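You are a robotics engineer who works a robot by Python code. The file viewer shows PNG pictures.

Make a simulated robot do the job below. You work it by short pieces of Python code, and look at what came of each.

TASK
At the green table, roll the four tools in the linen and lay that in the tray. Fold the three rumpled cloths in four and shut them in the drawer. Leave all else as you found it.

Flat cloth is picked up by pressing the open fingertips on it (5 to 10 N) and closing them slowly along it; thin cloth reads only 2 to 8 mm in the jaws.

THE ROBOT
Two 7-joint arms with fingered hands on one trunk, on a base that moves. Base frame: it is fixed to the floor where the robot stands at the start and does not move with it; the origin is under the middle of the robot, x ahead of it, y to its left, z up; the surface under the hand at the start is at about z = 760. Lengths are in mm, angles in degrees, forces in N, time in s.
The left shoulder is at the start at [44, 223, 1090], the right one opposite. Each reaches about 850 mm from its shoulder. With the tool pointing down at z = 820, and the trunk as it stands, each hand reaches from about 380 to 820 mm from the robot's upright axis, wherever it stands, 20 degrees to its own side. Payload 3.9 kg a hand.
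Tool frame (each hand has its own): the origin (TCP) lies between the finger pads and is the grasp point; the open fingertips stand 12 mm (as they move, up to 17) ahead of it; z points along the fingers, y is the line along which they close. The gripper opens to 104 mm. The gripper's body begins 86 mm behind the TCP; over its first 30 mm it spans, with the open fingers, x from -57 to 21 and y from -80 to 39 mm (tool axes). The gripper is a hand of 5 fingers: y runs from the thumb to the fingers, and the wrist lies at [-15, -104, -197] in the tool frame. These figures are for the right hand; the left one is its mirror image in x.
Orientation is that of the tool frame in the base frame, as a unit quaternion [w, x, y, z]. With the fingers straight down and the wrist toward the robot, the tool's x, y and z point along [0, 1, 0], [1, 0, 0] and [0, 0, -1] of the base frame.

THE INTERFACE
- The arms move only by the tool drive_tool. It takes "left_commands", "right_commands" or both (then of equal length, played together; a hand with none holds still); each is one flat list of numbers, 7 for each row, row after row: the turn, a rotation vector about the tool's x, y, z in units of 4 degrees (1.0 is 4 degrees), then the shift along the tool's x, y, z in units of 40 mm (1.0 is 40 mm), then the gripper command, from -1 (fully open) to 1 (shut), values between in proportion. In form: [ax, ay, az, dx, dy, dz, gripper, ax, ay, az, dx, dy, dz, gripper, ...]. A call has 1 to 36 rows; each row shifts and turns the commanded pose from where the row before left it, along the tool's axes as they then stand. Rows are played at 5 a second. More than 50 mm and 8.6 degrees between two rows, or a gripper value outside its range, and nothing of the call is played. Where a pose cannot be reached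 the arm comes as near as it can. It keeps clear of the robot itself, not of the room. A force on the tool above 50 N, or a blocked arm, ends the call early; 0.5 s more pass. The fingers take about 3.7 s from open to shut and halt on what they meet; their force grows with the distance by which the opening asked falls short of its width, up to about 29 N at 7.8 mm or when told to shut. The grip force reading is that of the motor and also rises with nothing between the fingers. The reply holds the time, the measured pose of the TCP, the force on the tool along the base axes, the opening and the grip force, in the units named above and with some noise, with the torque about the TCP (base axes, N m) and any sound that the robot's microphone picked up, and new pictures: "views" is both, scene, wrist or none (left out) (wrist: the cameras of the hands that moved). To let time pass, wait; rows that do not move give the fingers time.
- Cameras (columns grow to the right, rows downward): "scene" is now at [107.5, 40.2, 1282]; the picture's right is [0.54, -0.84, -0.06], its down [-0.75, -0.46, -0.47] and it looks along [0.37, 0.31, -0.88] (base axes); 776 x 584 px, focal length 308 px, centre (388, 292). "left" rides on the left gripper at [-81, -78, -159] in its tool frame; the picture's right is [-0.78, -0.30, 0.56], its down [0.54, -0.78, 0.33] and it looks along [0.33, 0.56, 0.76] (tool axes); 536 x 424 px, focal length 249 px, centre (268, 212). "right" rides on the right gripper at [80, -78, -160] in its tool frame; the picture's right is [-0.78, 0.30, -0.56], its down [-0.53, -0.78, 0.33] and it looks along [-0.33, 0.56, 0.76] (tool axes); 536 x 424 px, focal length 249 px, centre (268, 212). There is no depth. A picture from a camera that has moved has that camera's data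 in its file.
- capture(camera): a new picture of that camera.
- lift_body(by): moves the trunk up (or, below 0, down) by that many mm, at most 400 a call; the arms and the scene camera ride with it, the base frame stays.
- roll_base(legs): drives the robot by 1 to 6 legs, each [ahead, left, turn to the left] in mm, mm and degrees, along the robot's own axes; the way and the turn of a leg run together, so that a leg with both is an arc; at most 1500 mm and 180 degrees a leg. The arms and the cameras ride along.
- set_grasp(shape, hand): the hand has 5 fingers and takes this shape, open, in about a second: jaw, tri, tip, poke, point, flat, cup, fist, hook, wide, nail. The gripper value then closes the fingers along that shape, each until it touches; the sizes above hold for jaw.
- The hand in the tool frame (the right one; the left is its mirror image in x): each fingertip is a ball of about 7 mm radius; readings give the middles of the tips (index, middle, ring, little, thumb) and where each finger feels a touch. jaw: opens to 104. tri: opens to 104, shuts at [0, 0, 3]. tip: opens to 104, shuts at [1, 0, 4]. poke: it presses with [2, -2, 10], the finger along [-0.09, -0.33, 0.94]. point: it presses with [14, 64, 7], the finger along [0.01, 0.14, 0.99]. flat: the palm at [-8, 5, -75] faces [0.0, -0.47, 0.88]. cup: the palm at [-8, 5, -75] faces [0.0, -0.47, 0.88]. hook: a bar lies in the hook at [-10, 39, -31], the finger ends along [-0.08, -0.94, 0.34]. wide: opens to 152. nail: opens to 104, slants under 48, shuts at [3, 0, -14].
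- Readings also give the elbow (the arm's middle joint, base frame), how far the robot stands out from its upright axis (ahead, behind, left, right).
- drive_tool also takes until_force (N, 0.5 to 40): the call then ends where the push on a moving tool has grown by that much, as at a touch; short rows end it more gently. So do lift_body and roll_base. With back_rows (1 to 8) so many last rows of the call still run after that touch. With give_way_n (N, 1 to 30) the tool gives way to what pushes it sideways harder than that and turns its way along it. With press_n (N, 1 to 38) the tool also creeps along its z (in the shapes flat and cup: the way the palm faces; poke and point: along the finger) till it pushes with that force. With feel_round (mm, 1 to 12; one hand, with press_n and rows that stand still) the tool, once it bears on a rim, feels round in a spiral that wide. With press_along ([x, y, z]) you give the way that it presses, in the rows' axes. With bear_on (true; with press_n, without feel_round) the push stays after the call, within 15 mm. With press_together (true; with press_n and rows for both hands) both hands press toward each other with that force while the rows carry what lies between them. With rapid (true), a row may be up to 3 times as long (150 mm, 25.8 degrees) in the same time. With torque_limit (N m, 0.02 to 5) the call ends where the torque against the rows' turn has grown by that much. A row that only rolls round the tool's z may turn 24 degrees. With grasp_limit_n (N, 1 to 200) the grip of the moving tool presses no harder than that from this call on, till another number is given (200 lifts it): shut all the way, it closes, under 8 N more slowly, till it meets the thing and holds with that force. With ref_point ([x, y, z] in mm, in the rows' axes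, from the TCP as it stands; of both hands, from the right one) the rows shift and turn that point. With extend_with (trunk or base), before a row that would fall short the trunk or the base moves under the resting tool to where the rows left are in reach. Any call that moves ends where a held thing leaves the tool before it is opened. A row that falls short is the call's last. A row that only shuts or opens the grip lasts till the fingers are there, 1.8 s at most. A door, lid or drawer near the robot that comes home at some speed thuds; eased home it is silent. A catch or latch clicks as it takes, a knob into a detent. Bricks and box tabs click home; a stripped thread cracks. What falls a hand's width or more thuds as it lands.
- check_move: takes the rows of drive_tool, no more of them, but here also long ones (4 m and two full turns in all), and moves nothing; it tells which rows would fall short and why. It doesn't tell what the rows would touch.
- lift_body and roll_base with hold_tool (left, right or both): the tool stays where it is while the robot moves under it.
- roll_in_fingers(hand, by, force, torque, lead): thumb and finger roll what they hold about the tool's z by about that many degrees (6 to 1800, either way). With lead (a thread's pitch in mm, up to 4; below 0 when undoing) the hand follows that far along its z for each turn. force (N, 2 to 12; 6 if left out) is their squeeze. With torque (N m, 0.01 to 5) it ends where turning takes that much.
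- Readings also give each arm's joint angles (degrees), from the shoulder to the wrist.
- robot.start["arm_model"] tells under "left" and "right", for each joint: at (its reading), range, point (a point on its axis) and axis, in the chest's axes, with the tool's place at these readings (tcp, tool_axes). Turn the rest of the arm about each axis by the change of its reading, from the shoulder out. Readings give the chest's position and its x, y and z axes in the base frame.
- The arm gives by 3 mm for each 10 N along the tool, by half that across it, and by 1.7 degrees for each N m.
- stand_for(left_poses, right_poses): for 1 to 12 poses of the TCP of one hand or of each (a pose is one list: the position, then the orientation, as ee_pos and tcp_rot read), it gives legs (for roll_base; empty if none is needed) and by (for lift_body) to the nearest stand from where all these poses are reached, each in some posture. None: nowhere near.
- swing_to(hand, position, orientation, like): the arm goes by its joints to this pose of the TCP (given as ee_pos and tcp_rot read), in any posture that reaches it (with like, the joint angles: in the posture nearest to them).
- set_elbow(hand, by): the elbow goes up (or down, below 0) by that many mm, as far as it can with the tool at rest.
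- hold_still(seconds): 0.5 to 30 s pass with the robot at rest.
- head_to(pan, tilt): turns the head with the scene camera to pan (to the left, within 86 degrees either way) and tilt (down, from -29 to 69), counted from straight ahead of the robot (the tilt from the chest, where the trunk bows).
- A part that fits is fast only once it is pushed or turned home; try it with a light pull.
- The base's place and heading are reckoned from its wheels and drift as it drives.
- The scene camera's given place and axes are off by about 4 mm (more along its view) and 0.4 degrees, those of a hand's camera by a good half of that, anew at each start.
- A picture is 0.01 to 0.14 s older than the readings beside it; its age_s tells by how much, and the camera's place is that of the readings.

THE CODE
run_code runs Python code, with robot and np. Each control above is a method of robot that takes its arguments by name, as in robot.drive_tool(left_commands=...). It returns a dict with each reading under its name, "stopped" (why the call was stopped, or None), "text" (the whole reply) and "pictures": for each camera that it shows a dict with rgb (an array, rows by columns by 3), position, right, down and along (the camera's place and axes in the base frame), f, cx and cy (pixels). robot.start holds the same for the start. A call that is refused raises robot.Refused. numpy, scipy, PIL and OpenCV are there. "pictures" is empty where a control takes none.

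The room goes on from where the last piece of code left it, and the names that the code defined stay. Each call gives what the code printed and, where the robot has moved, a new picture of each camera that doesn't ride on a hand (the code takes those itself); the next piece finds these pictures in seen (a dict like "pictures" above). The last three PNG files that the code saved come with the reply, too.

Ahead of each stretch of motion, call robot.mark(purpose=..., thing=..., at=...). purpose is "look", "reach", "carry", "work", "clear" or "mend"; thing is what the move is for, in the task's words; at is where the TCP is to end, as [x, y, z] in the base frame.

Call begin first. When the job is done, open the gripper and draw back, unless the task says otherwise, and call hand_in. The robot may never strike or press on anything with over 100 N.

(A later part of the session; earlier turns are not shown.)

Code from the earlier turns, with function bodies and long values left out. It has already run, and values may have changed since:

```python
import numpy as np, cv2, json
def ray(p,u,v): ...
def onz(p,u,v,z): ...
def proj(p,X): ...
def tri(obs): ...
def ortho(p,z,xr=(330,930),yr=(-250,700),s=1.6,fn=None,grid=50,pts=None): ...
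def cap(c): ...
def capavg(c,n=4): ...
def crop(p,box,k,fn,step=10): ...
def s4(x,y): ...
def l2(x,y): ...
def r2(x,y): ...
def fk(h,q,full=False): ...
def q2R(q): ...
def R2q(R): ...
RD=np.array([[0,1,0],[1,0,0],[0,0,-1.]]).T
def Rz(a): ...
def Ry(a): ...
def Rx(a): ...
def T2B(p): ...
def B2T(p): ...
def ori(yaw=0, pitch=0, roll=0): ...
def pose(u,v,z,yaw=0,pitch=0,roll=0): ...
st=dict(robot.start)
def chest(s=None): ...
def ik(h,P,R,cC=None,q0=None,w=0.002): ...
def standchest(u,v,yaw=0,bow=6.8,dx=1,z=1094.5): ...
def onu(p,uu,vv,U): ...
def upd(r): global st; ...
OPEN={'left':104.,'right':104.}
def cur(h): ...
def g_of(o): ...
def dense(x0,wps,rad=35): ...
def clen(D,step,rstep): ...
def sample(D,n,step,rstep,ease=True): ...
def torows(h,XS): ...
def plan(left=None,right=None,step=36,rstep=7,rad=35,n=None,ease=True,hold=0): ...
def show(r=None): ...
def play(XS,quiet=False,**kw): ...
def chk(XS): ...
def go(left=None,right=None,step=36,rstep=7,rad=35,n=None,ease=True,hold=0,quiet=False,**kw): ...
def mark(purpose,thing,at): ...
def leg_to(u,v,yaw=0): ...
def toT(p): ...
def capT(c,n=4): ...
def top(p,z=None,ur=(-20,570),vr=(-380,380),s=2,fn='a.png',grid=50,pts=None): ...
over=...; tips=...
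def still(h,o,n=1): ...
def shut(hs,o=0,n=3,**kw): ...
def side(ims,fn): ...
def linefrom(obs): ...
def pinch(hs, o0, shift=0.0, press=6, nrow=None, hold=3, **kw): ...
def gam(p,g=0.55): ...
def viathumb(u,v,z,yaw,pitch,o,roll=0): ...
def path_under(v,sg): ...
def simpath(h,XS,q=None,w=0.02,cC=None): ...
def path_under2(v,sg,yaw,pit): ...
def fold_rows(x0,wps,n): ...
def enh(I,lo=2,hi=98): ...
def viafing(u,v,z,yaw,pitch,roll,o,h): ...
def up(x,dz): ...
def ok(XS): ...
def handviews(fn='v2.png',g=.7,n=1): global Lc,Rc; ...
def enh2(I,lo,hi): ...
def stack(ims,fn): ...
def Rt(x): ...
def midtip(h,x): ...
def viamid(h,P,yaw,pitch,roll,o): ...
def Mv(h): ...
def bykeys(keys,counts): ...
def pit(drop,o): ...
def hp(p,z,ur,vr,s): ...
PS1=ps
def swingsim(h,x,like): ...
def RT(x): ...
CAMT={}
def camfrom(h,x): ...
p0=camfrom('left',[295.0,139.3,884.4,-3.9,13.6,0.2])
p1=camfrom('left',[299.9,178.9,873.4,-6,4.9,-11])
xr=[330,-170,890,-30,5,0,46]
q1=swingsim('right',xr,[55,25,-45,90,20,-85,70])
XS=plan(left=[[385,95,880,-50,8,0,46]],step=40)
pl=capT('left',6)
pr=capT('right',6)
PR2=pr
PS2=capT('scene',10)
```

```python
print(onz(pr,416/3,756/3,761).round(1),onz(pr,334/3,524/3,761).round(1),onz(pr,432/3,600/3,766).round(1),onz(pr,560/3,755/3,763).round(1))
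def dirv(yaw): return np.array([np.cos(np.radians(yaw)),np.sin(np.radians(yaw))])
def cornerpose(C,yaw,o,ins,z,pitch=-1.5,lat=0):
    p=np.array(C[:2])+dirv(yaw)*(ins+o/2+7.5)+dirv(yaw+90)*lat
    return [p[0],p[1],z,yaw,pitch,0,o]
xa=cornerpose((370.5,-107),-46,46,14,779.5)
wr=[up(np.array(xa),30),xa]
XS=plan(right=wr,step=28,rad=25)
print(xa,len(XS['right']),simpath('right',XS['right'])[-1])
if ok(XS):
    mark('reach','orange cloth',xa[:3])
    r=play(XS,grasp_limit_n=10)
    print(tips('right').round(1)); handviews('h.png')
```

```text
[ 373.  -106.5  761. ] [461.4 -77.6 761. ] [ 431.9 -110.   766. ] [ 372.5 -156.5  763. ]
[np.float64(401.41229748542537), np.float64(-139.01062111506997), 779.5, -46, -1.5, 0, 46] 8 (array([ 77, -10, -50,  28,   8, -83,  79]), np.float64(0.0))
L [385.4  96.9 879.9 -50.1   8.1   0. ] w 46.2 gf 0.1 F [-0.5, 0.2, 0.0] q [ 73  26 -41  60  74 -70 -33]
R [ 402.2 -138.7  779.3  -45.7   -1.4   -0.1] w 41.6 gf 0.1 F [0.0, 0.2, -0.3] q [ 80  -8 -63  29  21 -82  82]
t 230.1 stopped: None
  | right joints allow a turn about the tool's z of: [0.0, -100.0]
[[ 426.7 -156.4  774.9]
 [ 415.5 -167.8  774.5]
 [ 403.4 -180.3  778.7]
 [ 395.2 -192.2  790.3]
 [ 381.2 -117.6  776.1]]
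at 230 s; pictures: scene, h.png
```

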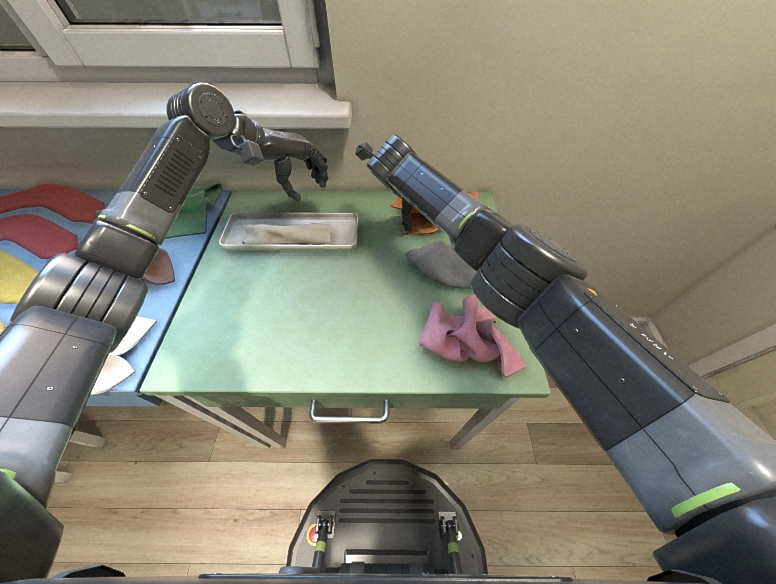

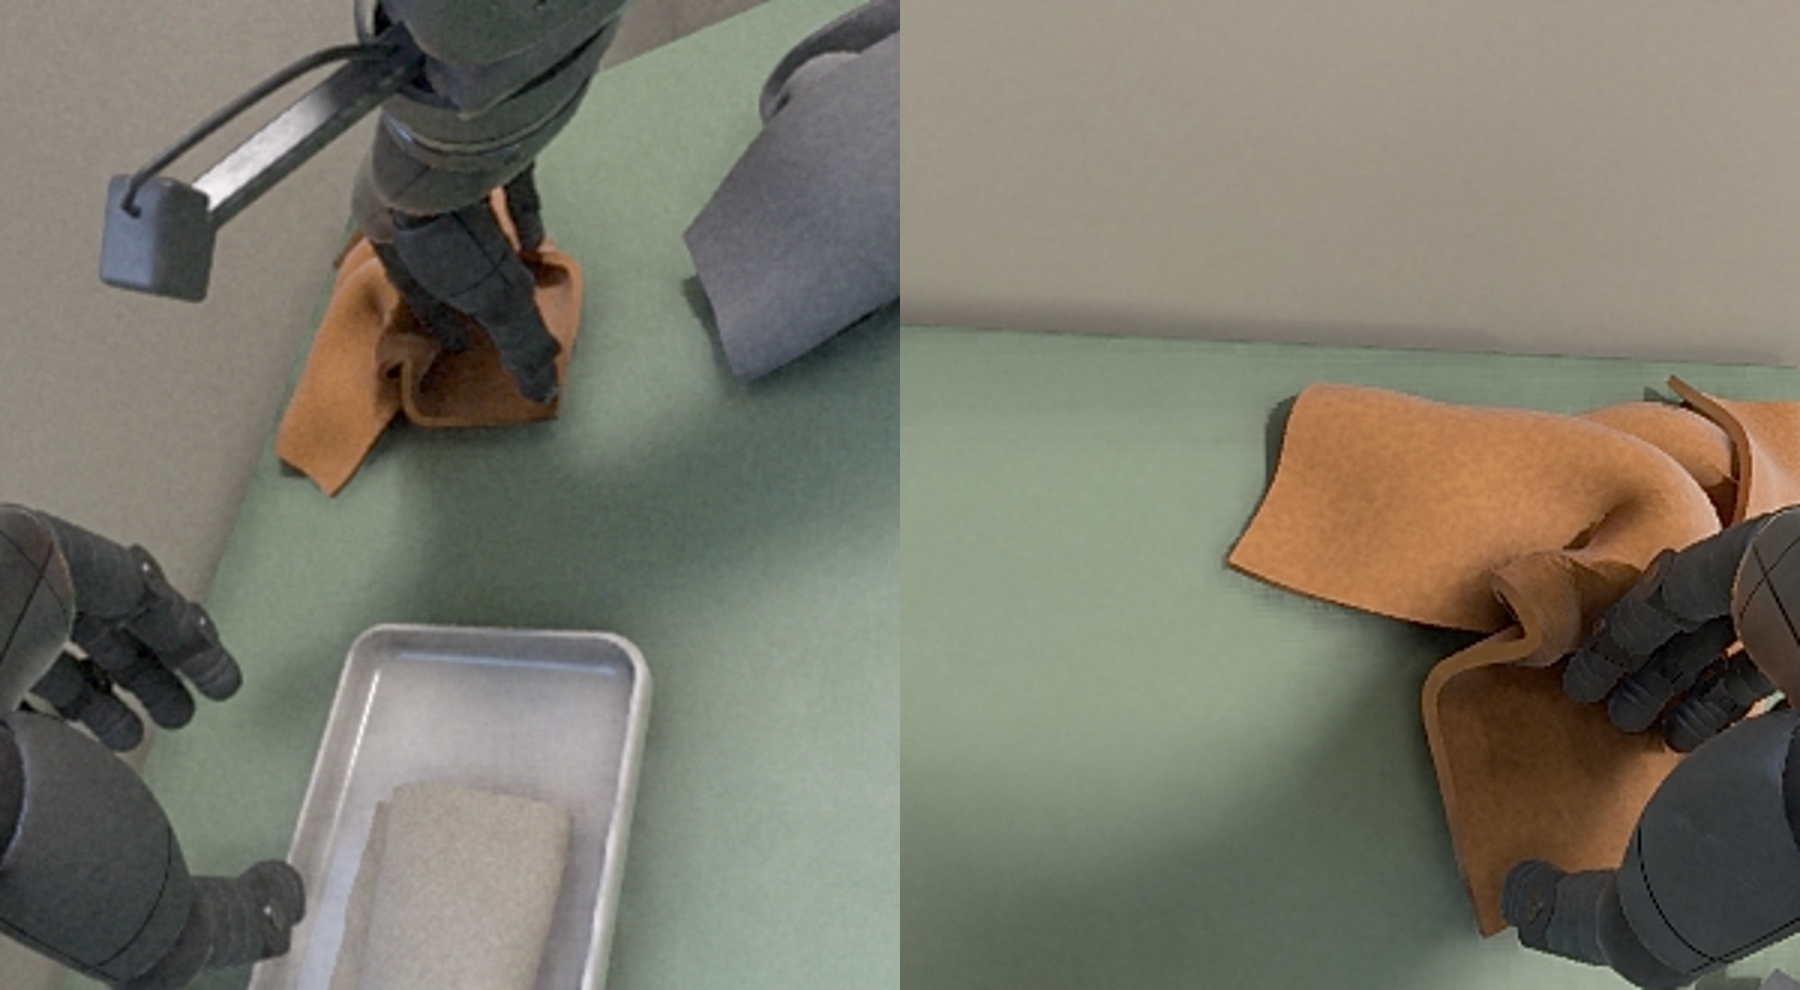

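```python
def pinch2(hs,shift,press=6,pre=3,rate=4.,hold=2,limit=12,oend=0):
    if isinstance(hs,str): hs=[hs]
    o0={h:OPEN[h] for h in hs}; n=max(2,int(np.ceil(max(o0.values())/rate))); cmd={}
    for h in hs:
        s=(shift[h] if isinstance(shift,dict) else shift)*(o0[h]-8)/2
        rows=still(h,o0[h],pre)
        for i in range(n): rows+=[0,0,0,0,s/n/40,0,g_of(o0[h]+(oend-o0[h])*(i+1)/n)]
        cmd[h+'_commands']=rows+still(h,oend,hold); OPEN[h]=oend
    r=robot.drive_tool(**cmd,press_n=press,grasp_limit_n=limit); upd(r); show(r)
    for h in hs: print(h,r.get(h+'_touch'),tips(h).round(1).tolist())
    return r
mark('reach','orange cloth',[414,-151,776])
r=pinch2('right',1,pre=4)
handviews('h.png')
```

```text
L [385.1  96.7 880.1 -50.1   8.1   0. ] w 46.2 gf 0.1 F [-0.5, 0.1, 0.1] q [ 73  26 -41  60  74 -70 -33]
R [ 415.9 -151.2  774.8  -46.2   -1.2    0.3] w 13.5 gf 12.4 F [-0.5, 0.9, 6.1] q [ 82 -12 -62  17  21 -75  79]
t 234.2 stopped: None
  | right joints allow a turn about the tool's z of: [0.0, -90.0]
right None [[427.7, -156.4, 770.8], [416.2, -168.6, 771.2], [403.7, -178.8, 773.4], [393.6, -189.0, 786.1], [412.3, -146.0, 773.8]]
at 234 s; pictures: scene, h.png
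```

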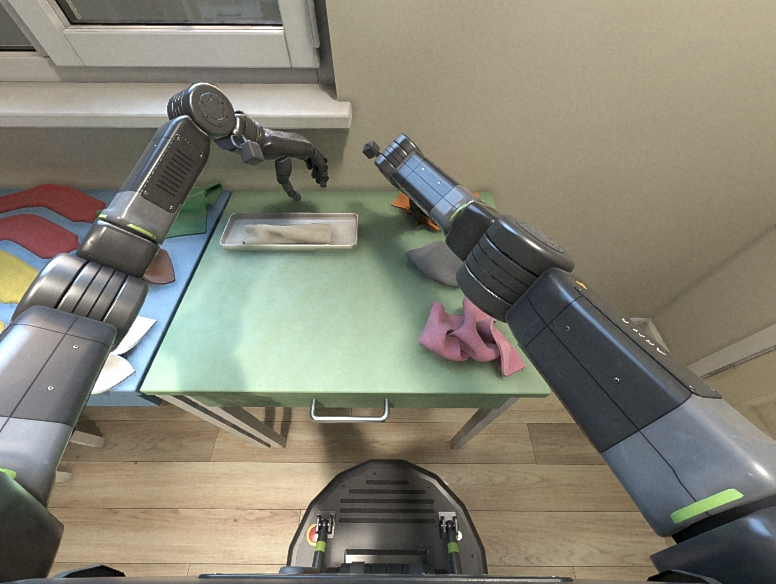

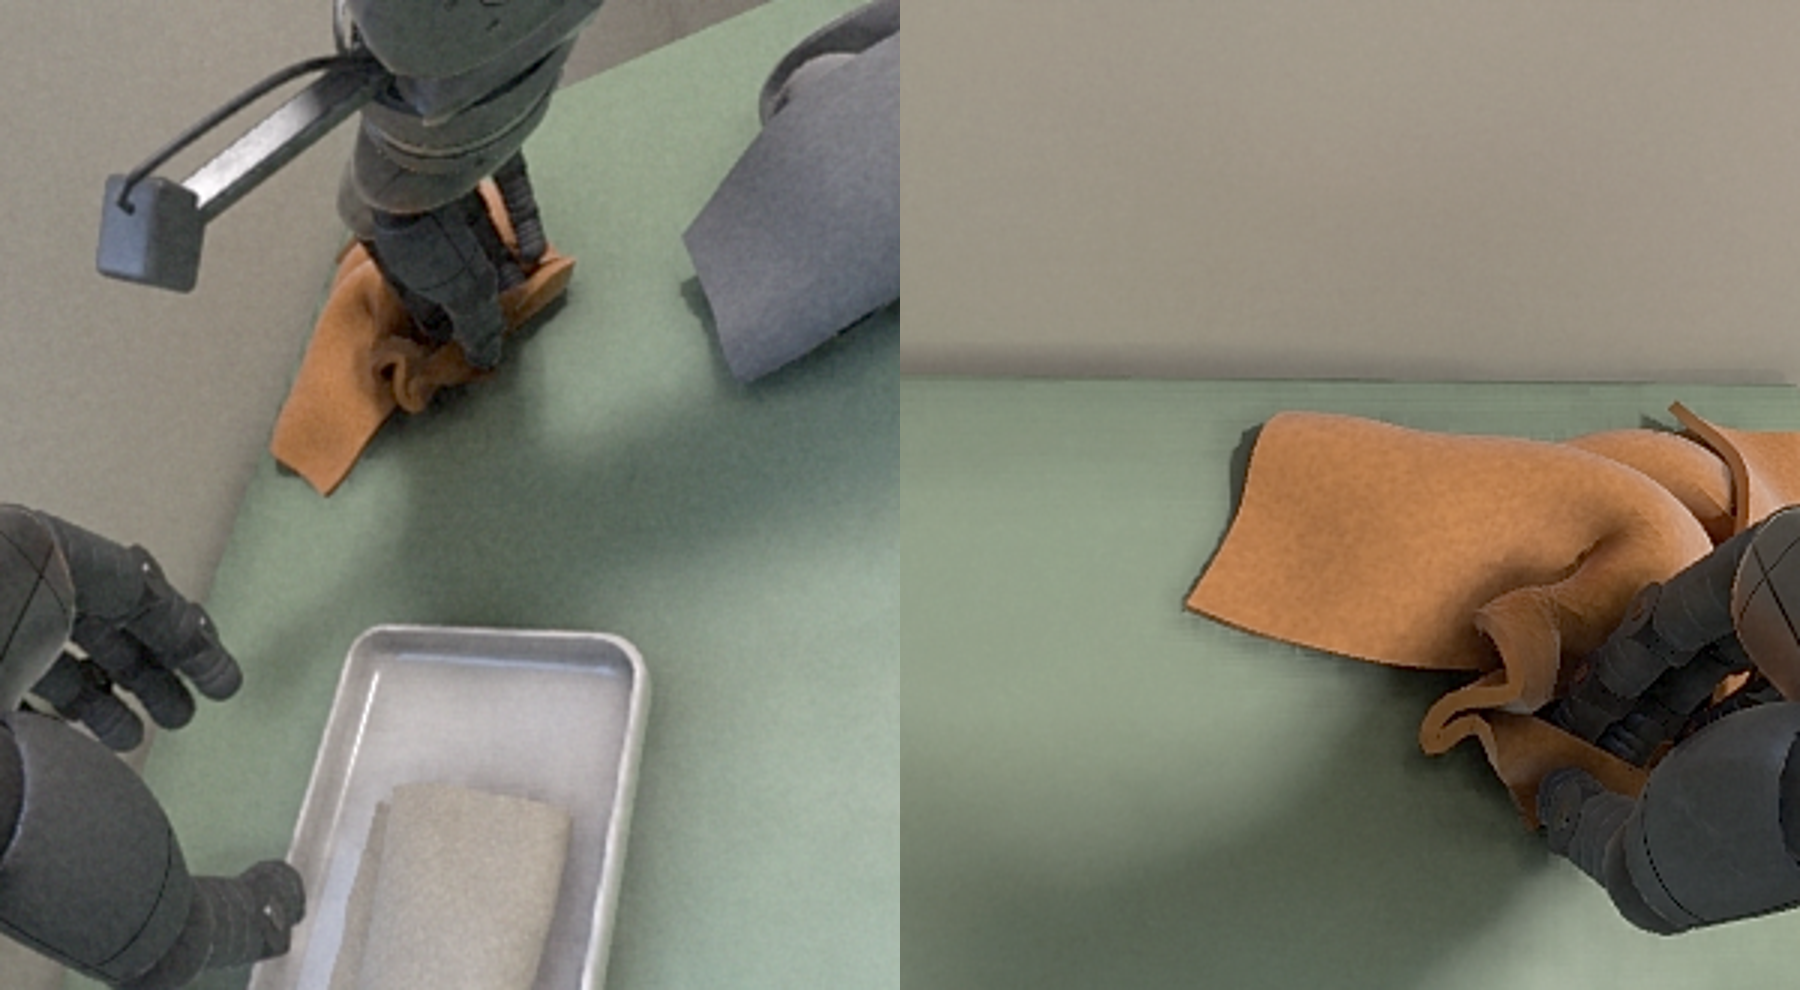

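```python
wr=[[408,-155,805,-38,0,0,0],[385,-200,860,0,3,0,0],[380,-245,885,35,5,0,0]]
wl=[[410,0,860,-60,4,0,46]]
XS=plan(left=wl,right=wr,step=24,rstep=7.5,rad=30)
print(len(XS['right']),simpath('right',XS['right'])[-1],simpath('left',XS['left'])[-1])
if ok(XS):
    mark('work','orange cloth',wr[-1][:3])
    r=play(XS)
    pl=capT('left',4); pr=capT('right',4)
    over(gam(pl,.7),[],'a.png',3); over(gam(pr,.7),[],'b.png',3)
```

```text
13 (array([ 76,  31, -53,  70,  68, -64,  -7]), np.float64(0.0)) (array([ 83,   7, -44,  31,  74, -69, -48]), np.float64(0.0))
L [409.9  -1.1 859.5 -60.1   3.9  -0.1] w 46.2 gf 0.1 F [-0.2, 0.0, 0.1] q [ 82   7 -44  33  74 -70 -48]
R [ 379.6 -246.9  881.3   35.2    4.7    0.3] w 13.0 gf 11.9 F [-0.1, 0.1, -1.0] q [ 76  32 -55  70  69 -64  -6]
t 238.0 stopped: None
  | left joints allow a turn about the tool's z of: [0.0, -120.0] | right joints allow a turn about the tool's z of: [130.0, -50.0]
at 238 s; pictures: scene, a.png, b.png
```

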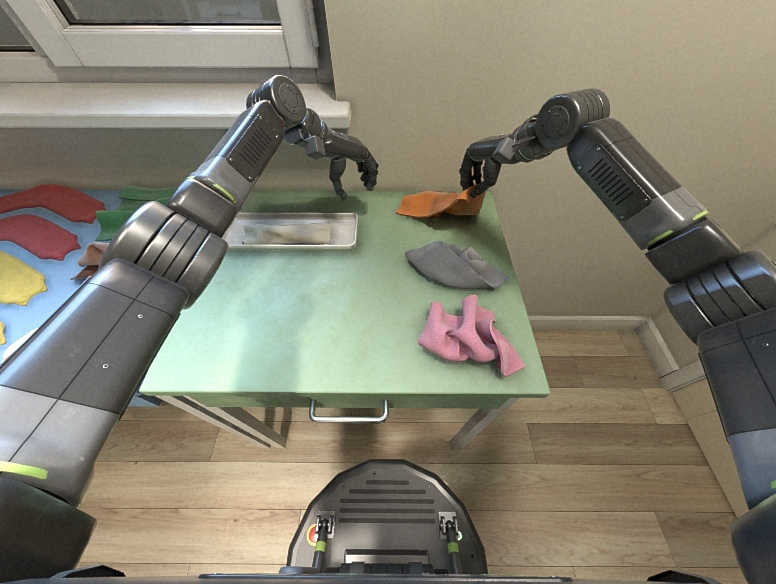

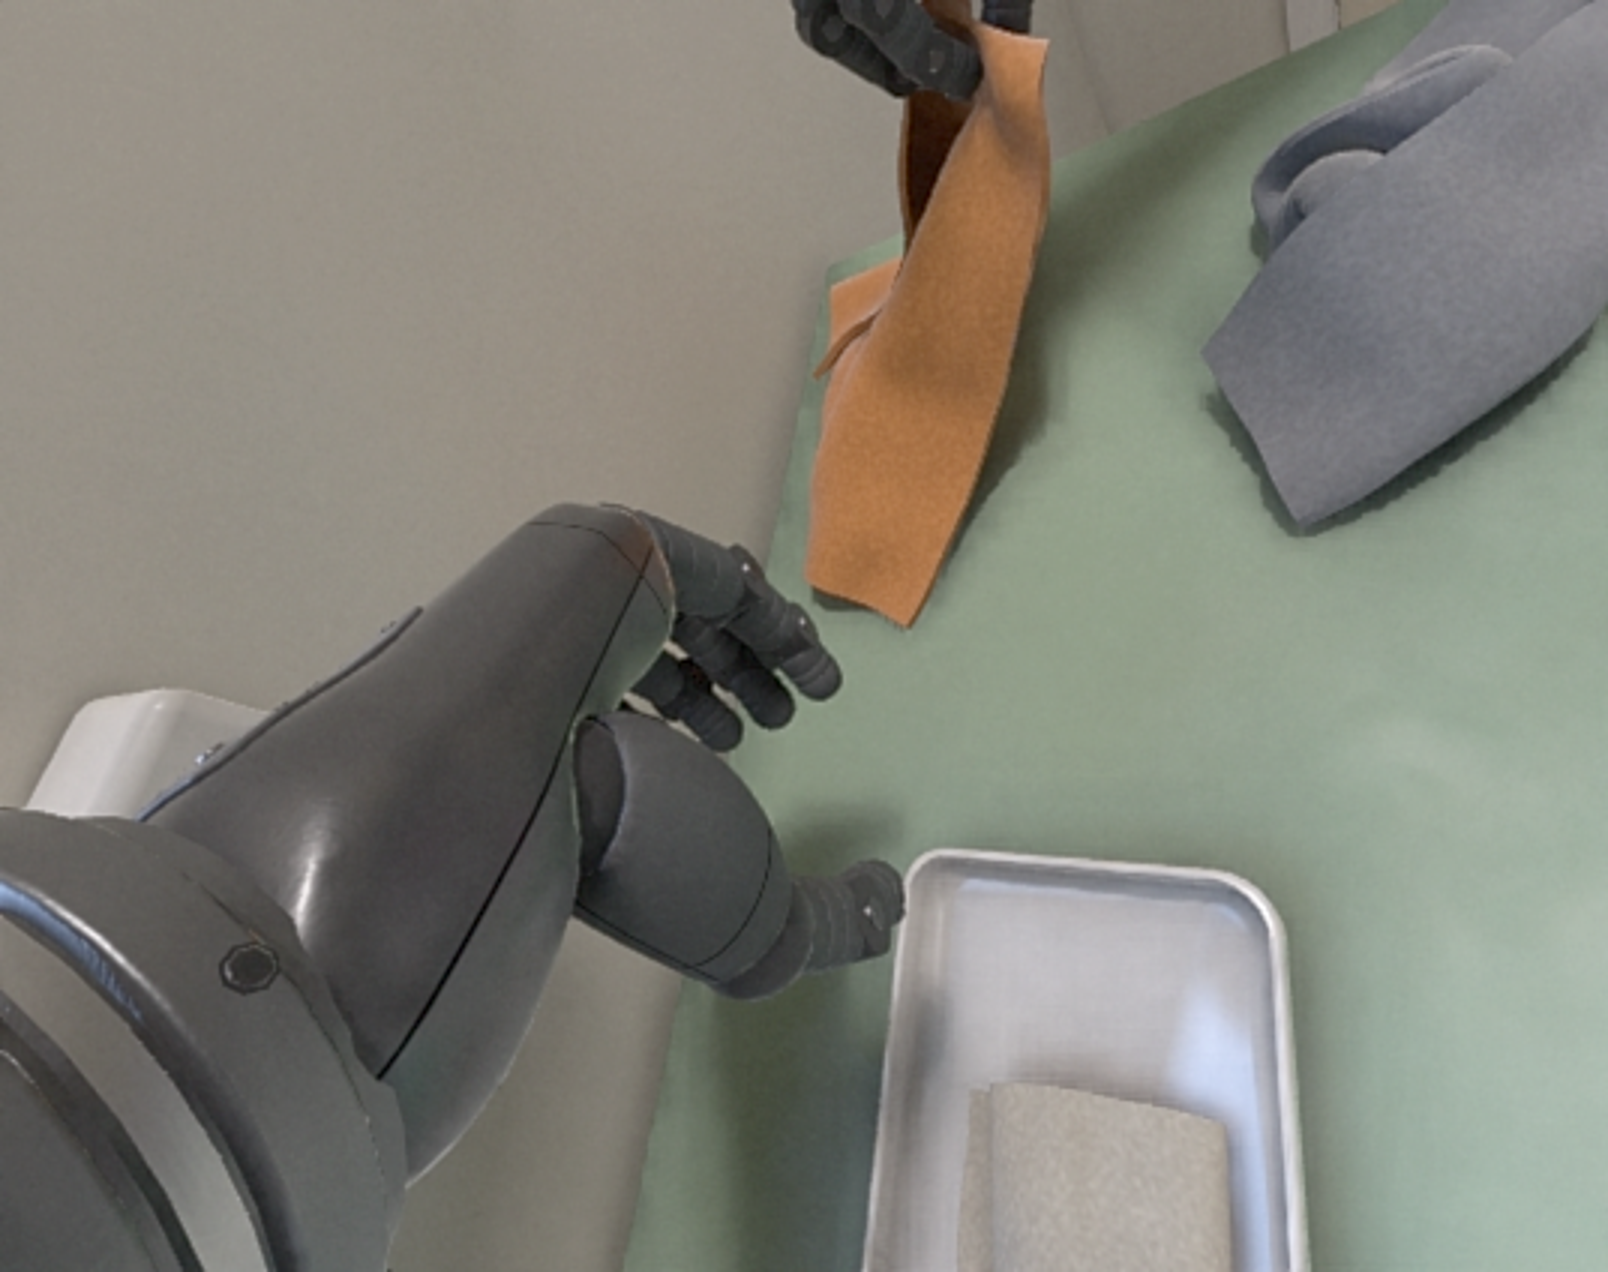

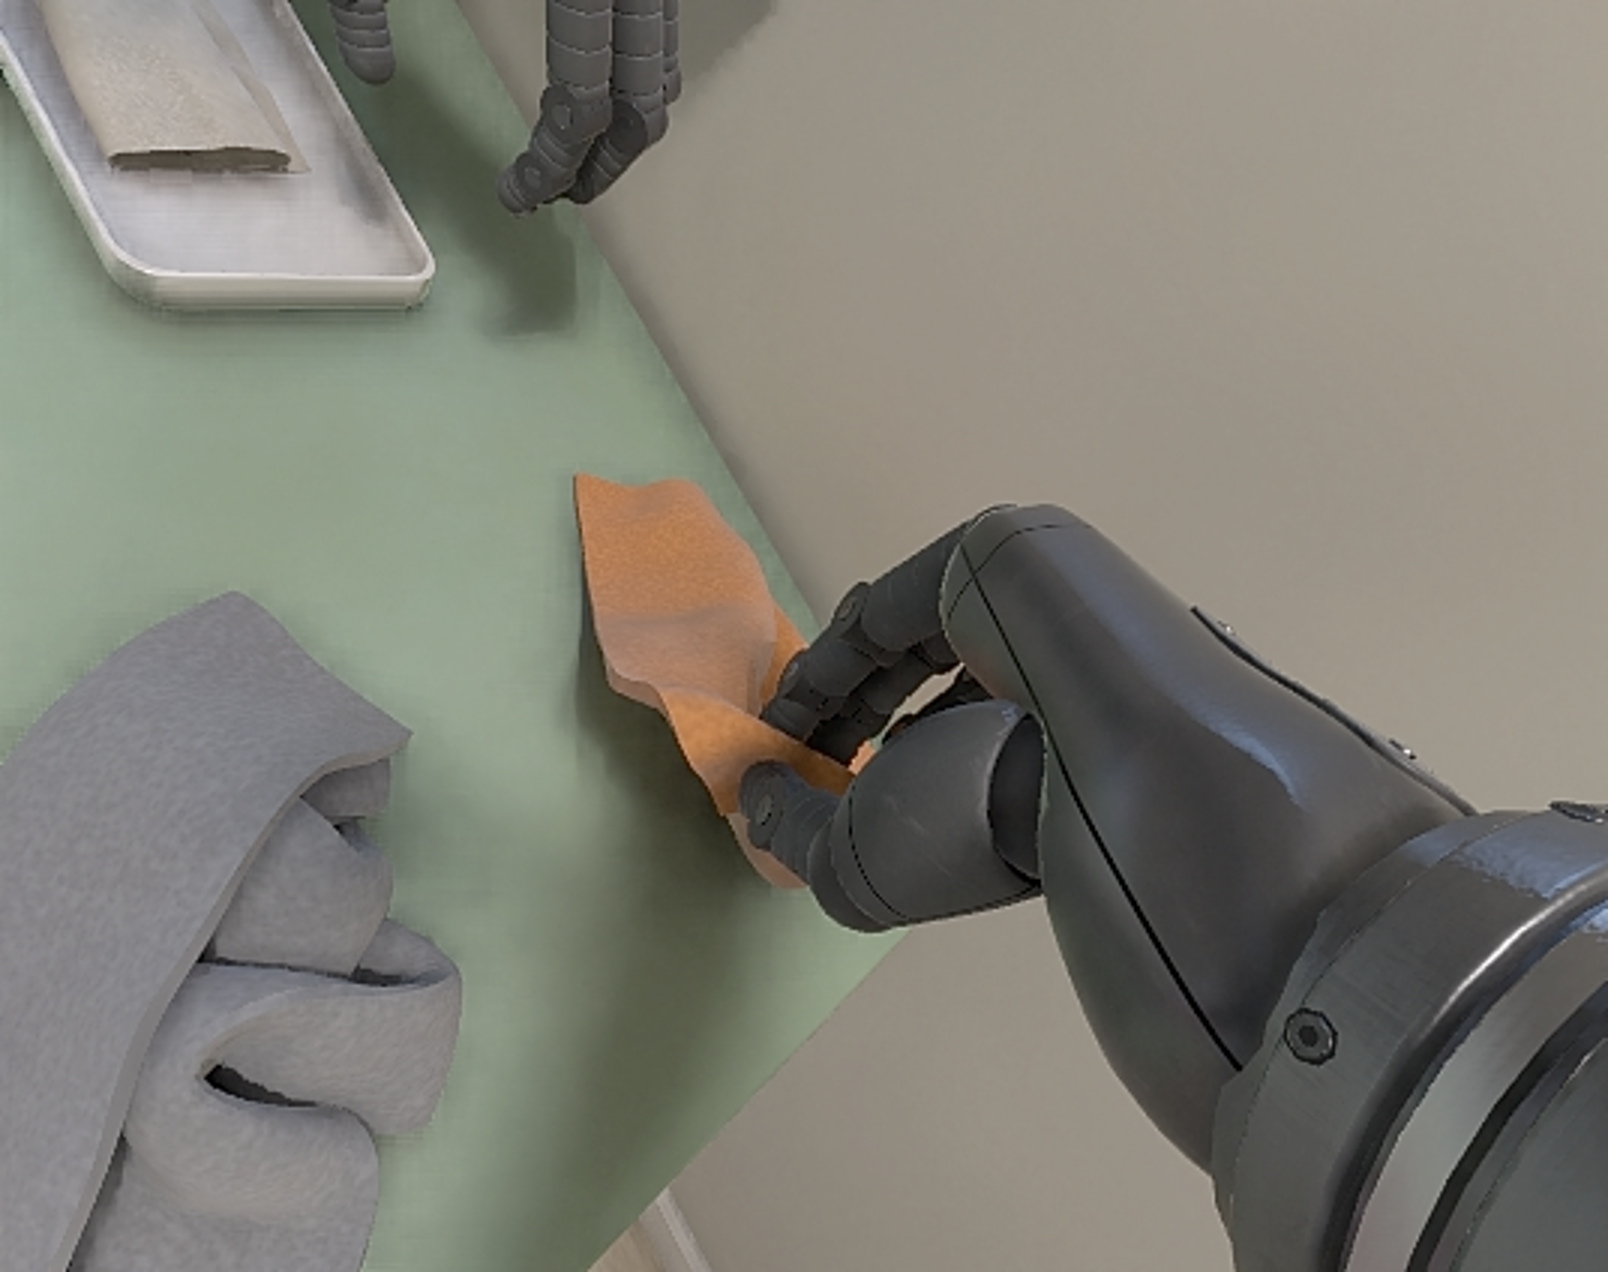

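```python
PL3,PR3=pl,pr
a=crop(gam(pl,.7),(255,90,355,220),8,'a.png'); b=crop(gam(pr,.7),(180,145,290,260),8,'b.png'); side([a,b],'a.png')
X,e=tri([(pl,908/3,628/3),(pr,576/3,474/3)]); print('B',X.round(1),e)
X,e=tri([(pl,808/3,582/3),(pr,685/3,480/3)]); print('Bfar',X.round(1),e)
for px in [(935,575),(965,510),(985,460)]: print(onz(pl,px[0]/3,px[1]/3,762).round(0))
print(onz(pl,812/3,598/3,761).round(0),onz(pl,850/3,608/3,761).round(0))
print('wall',onz(pl,790/3,480/3,760).round(0),onz(pr,700/3,415/3,760).round(0))
print('gray G1',tri([(pl,1203/3,352/3),(pr,411/3,734/3)]),tri([(PR2,637/3,845/3),(pr,411/3,734/3)]))
```

```text
B [450.  -89.2 759. ] [array([-1. , -0.2]), array([-0.9,  0.4])]
Bfar [ 494.8 -109.9  774.2] [array([0.2, 0. ]), array([ 0.1, -0. ])]
[ 437. -111.  762.]
[ 426. -141.  762.]
[ 419. -165.  762.]
[ 502. -109.  761.] [ 479. -101.  761.]
wall [ 532. -184.  760.] [540. -68. 760.]
gray G1 (array([ 332.47191665, -177.97446038,  777.36823307]), [array([-2.,  0.]), array([-2.2,  0.7])]) (array([ 333.97826055, -178.1790374 ,  777.88830446]), [array([ 0.1, -0.3]), array([-0.4,  0.1])])
at 238 s; pictures: b.png, a.png
```

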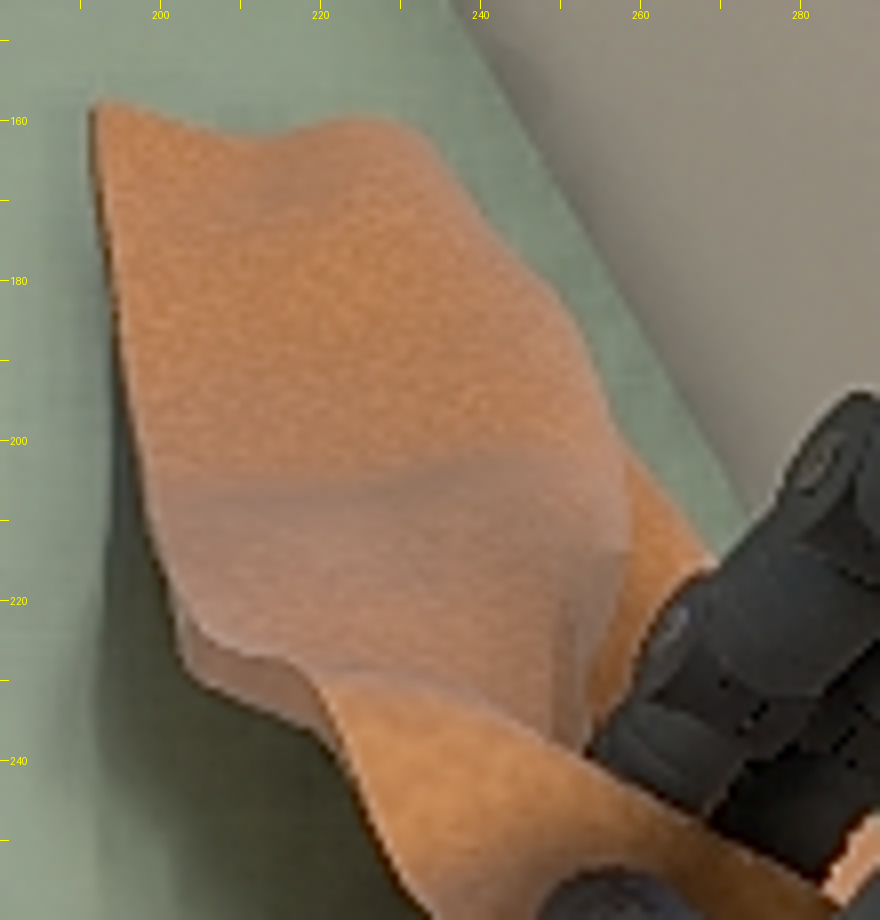

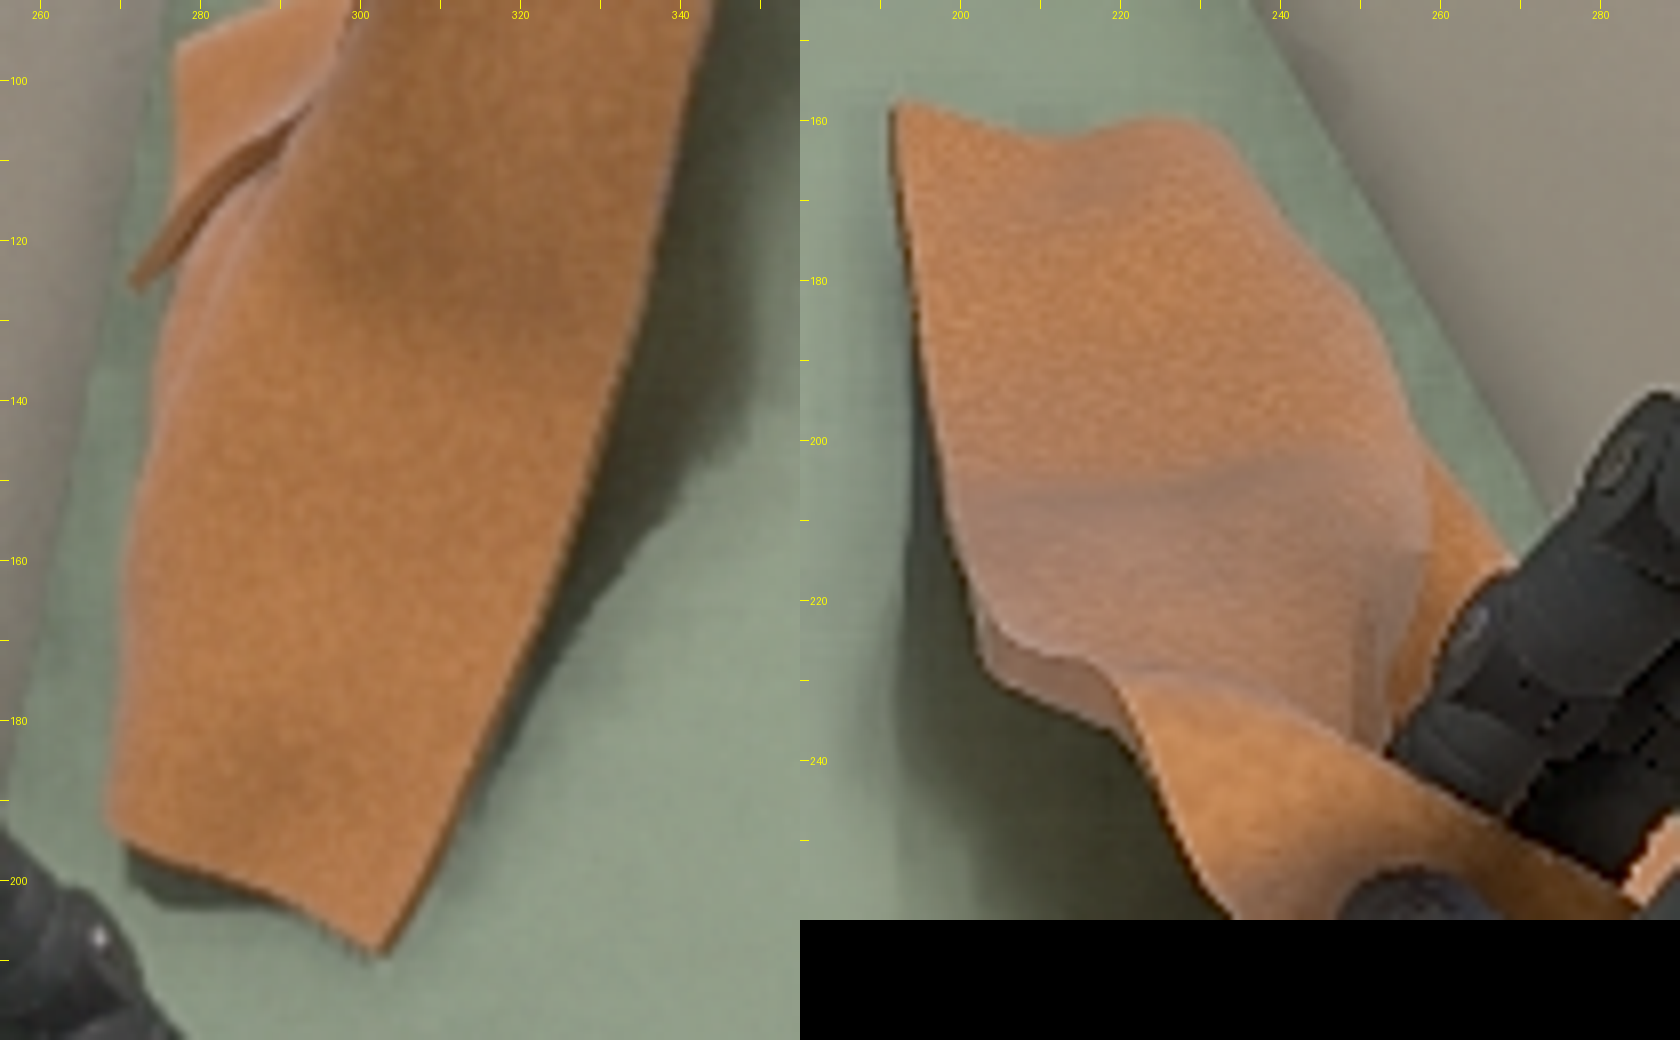

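```python
xb=cornerpose((448.5,-88),-68,42,14,779)
print(np.round(xb,1))
for x in [xb, xb[:3]+[-60,-1.5,10,42]]:
    print(robot.stand_for(left_poses=[[float(a) for a in pose(*x[:6])]],right_poses=[[float(a) for a in pose(*cur('right')[:6])]])['text'])
XS=plan(left=[up(np.array(xb),25),xb],step=28); chk(XS)
print(st['stands out'],st['chest position'],st['trunk travel left (down, up)'])
for b in [(-250,-73),(-230,-90),(-210,-100)]:
    print(b,[(q.tolist(),e) for q,e in simpath('left',[xb],cC=standchest(*b))])
```

```text
[ 464.4 -127.4  779.   -68.    -1.5    0.    42. ]
legs: [[150.0, 0.0, 0.0], [0.0, 0.0, -15.0]]
by: -100.0
legs: [[150.0, 0.0, 0.0]]
by: -100.0
check: left hand would fall short: row 2, 3, 4, 5, 6, 7, 8 (row 2: the arm is stretched; short by 11.0 mm and 1.0 degrees; the last pose is in reach with the trunk moved by -200.0 mm; with extend_with the robot looks for a place from which the rows are in reach)
left fingertips at the last pose, as now bent (base frame): [[835.0, -19.0, 775.0], [852.0, -17.0, 775.0], [869.0, -16.0, 778.0], [883.0, -16.0, 791.0], [833.0, 41.0, 777.0]]
[780.0, 410.0, 320.0, 460.0] [120.6, 249.2, 1093.2] [-210.0, 182.0]
(-250, -73) [([84, -13, -50, 7, 77, -54, -60], np.float64(37.4))]
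(-230, -90) [([84, -12, -48, 7, 75, -58, -61], np.float64(20.8))]
(-210, -100) [([84, -11, -47, 7, 74, -61, -61], np.float64(5.8))]
at 238 s; pictures: scene
```

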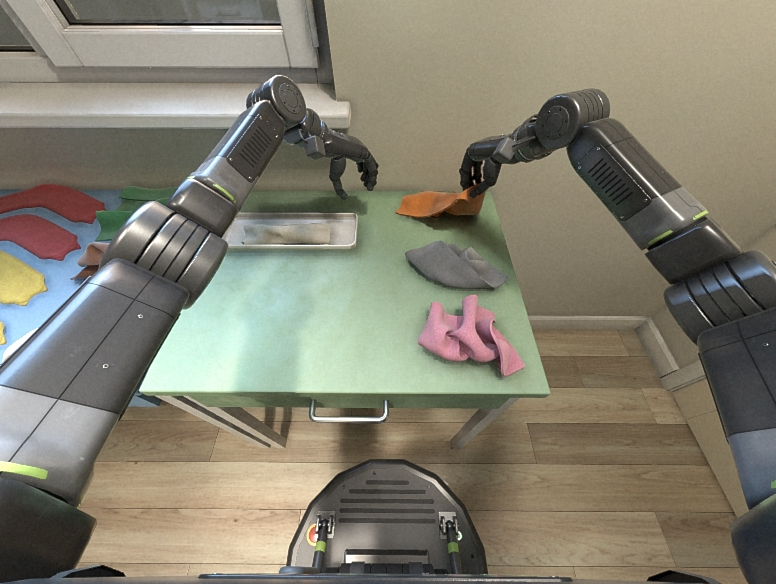

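```python
for yaw,roll in [(-68,0),(-60,0),(-60,-10),(-55,-12)]:
    x=cornerpose((448.5,-88),yaw,42,14,777); x[5]=roll
    print(yaw,roll,'wrist',(np.array(x[:3])+RT(x)@np.array([15,-104,-197])).round())
    for b in [(-295,-73,0),(-295,-73,-15),(-260,-80,-15),(-240,-80,-15),(-230,-80,0),(-200,-80,0)]:
        (q,e),=simpath('left',[x],cC=standchest(*b)); (q2,e2),=simpath('right',[cur('right')],cC=standchest(*b))
        print('   ',b,q[3],e,q2[3],e2)
```

```text
-68 0 wrist [441. -30. 977.]
    (-295, -73, 0) 7 68.7 67 0.0
    (-295, -73, -15) 7 26.9 40 0.0
    (-260, -80, -15) 7 2.3 58 0.0
    (-240, -80, -15) 33 0.0 66 0.0
    (-230, -80, 0) 7 22.9 88 0.0
    (-200, -80, 0) 7 3.0 96 0.0
-60 0 wrist [433. -32. 977.]
    (-295, -73, 0) 7 64.4 67 0.0
    (-295, -73, -15) 7 22.0 40 0.0
    (-260, -80, -15) 20 0.0 58 0.0
    (-240, -80, -15) 38 0.0 66 0.0
    (-230, -80, 0) 7 18.1 88 0.0
    (-200, -80, 0) 18 0.0 96 0.0
-60 -10 wrist [463. -15. 971.]
    (-295, -73, 0) 7 80.4 67 0.0
    (-295, -73, -15) 7 39.0 40 0.0
    (-260, -80, -15) 7 14.6 58 0.0
    (-240, -80, -15) 8 1.4 66 0.0
    (-230, -80, 0) 7 34.8 88 0.0
    (-200, -80, 0) 7 14.9 96 0.0
-55 -12 wrist [462. -10. 969.]
    (-295, -73, 0) 7 79.5 67 0.0
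    (-295, -73, -15) 7 38.0 40 0.0
    (-260, -80, -15) 7 13.5 58 0.0
    (-240, -80, -15) 8 0.3 66 0.0
    (-230, -80, 0) 7 33.7 88 0.0
    (-200, -80, 0) 7 13.7 96 0.0
at 238 s; pictures: none, as the robot has not moved
```

```python
mark('reach','orange cloth',cur('left')[:3])
r=robot.roll_base(legs=[leg_to(-250,-80,-15)],hold_tool='both'); upd(r); show(r)
pl=capT('left',2); pr=capT('right',2)
a=crop(gam(pl,.7),(255,120,355,230),8,'a.png'); b=crop(gam(pr,.7),(170,135,280,245),8,'a.png'); side([a,b],'a.png')
```

```text
L [408.1   5.4 859.4 -59.5   3.9  -0.1] w 46.2 gf 0.1 F [-0.2, 0.3, 0.1] q [ 63  40 -38  78  74 -72 -24]
R [ 381.  -240.3  880.9   35.5    4.7    0.3] w 13.0 gf 11.6 F [0.2, -0.3, -0.8] q [ 79  14 -59  65  68 -64  -8]
t 240.8 stopped: None
at 241 s; pictures: scene, a.png
```

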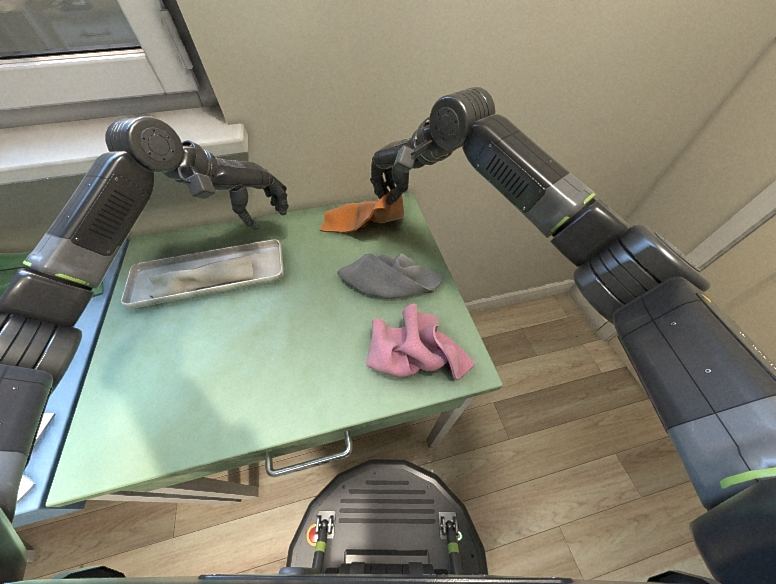

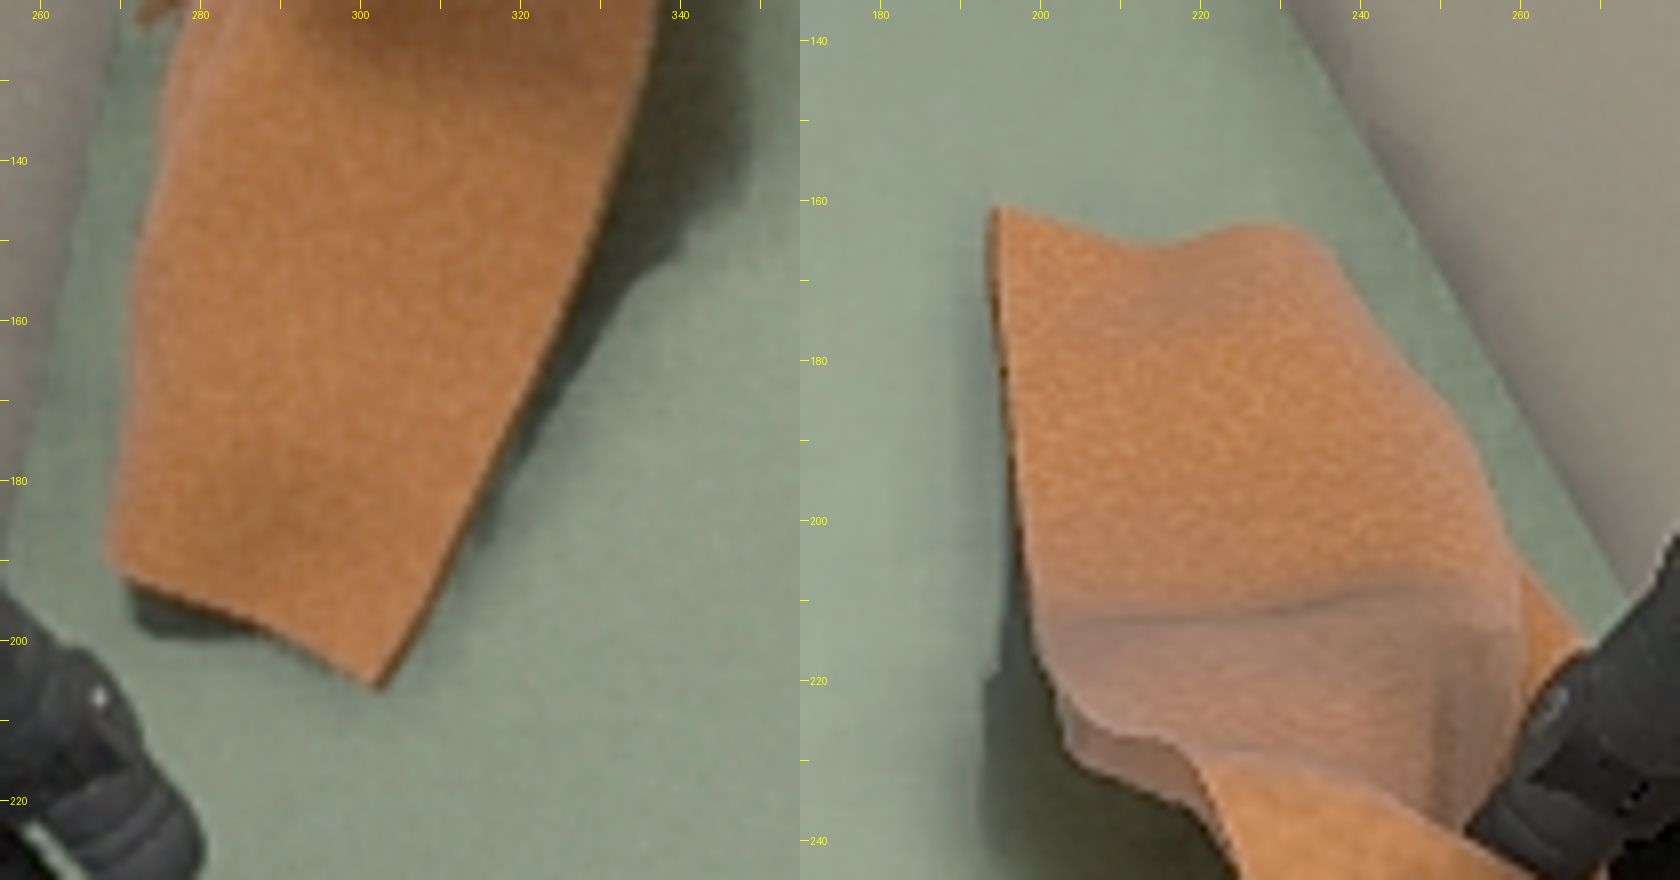

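```python
B,e=tri([(pl,302.3,206),(pr,194.3,160.9)]); print(B.round(1),e,onz(pl,302.3,206,761).round(1),onz(pr,194.3,160.7,764).round(1))
print('wall',onz(pr,250,168,760).round(0))
B=onz(pl,302.3,206,761)
xb=cornerpose(B,-66,42,14,779); xb[5]=3
wl=[[xb[0]-4,xb[1]+12,812,-66,-1.5,3,42],xb]
xr=cur('right'); wr=[[xr[0]+4,xr[1]+4,xr[2]-14,35,5,0,0]]
XS=plan(left=wl,right=wr,step=28,rad=25)
print(np.round(xb,1),len(XS['left']))
if ok(XS):
    mark('reach','orange cloth',xb[:3])
    r=play(XS)
    print(tips('left').round(1)); handviews('h.png')
```

```text
[450.1 -87.  759.3] [array([-1.1, -0.3]), array([-1. ,  0.4])] [447.4 -85.6 761. ] [448.9 -88.8 764. ]
wall [ 539. -116.  760.]
[ 464.7 -124.5  779.   -66.    -1.5    3.    42. ] 9
L [ 465.  -125.1  783.3  -66.1   -1.     3.4] w 41.9 gf 0.0 F [-0.2, 2.1, 7.1] q [ 74  12 -46  38  66 -64 -42]
R [ 384.9 -238.   867.7   35.1    4.9   -0.1] w 13.0 gf 12.0 F [0.2, 0.0, -0.9] q [ 78  14 -60  64  67 -62  -8]
t 244.0 stopped: None
  | left joints allow a turn about the tool's z of: [10.0, -100.0] | right joints allow a turn about the tool's z of: [120.0, -40.0]
[[ 471.6 -153.5  778.7]
 [ 486.9 -146.1  778.9]
 [ 502.  -140.1  783.7]
 [ 515.1 -136.6  797.4]
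 [ 453.3  -98.7  780.9]]
at 244 s; pictures: scene, h.png
```

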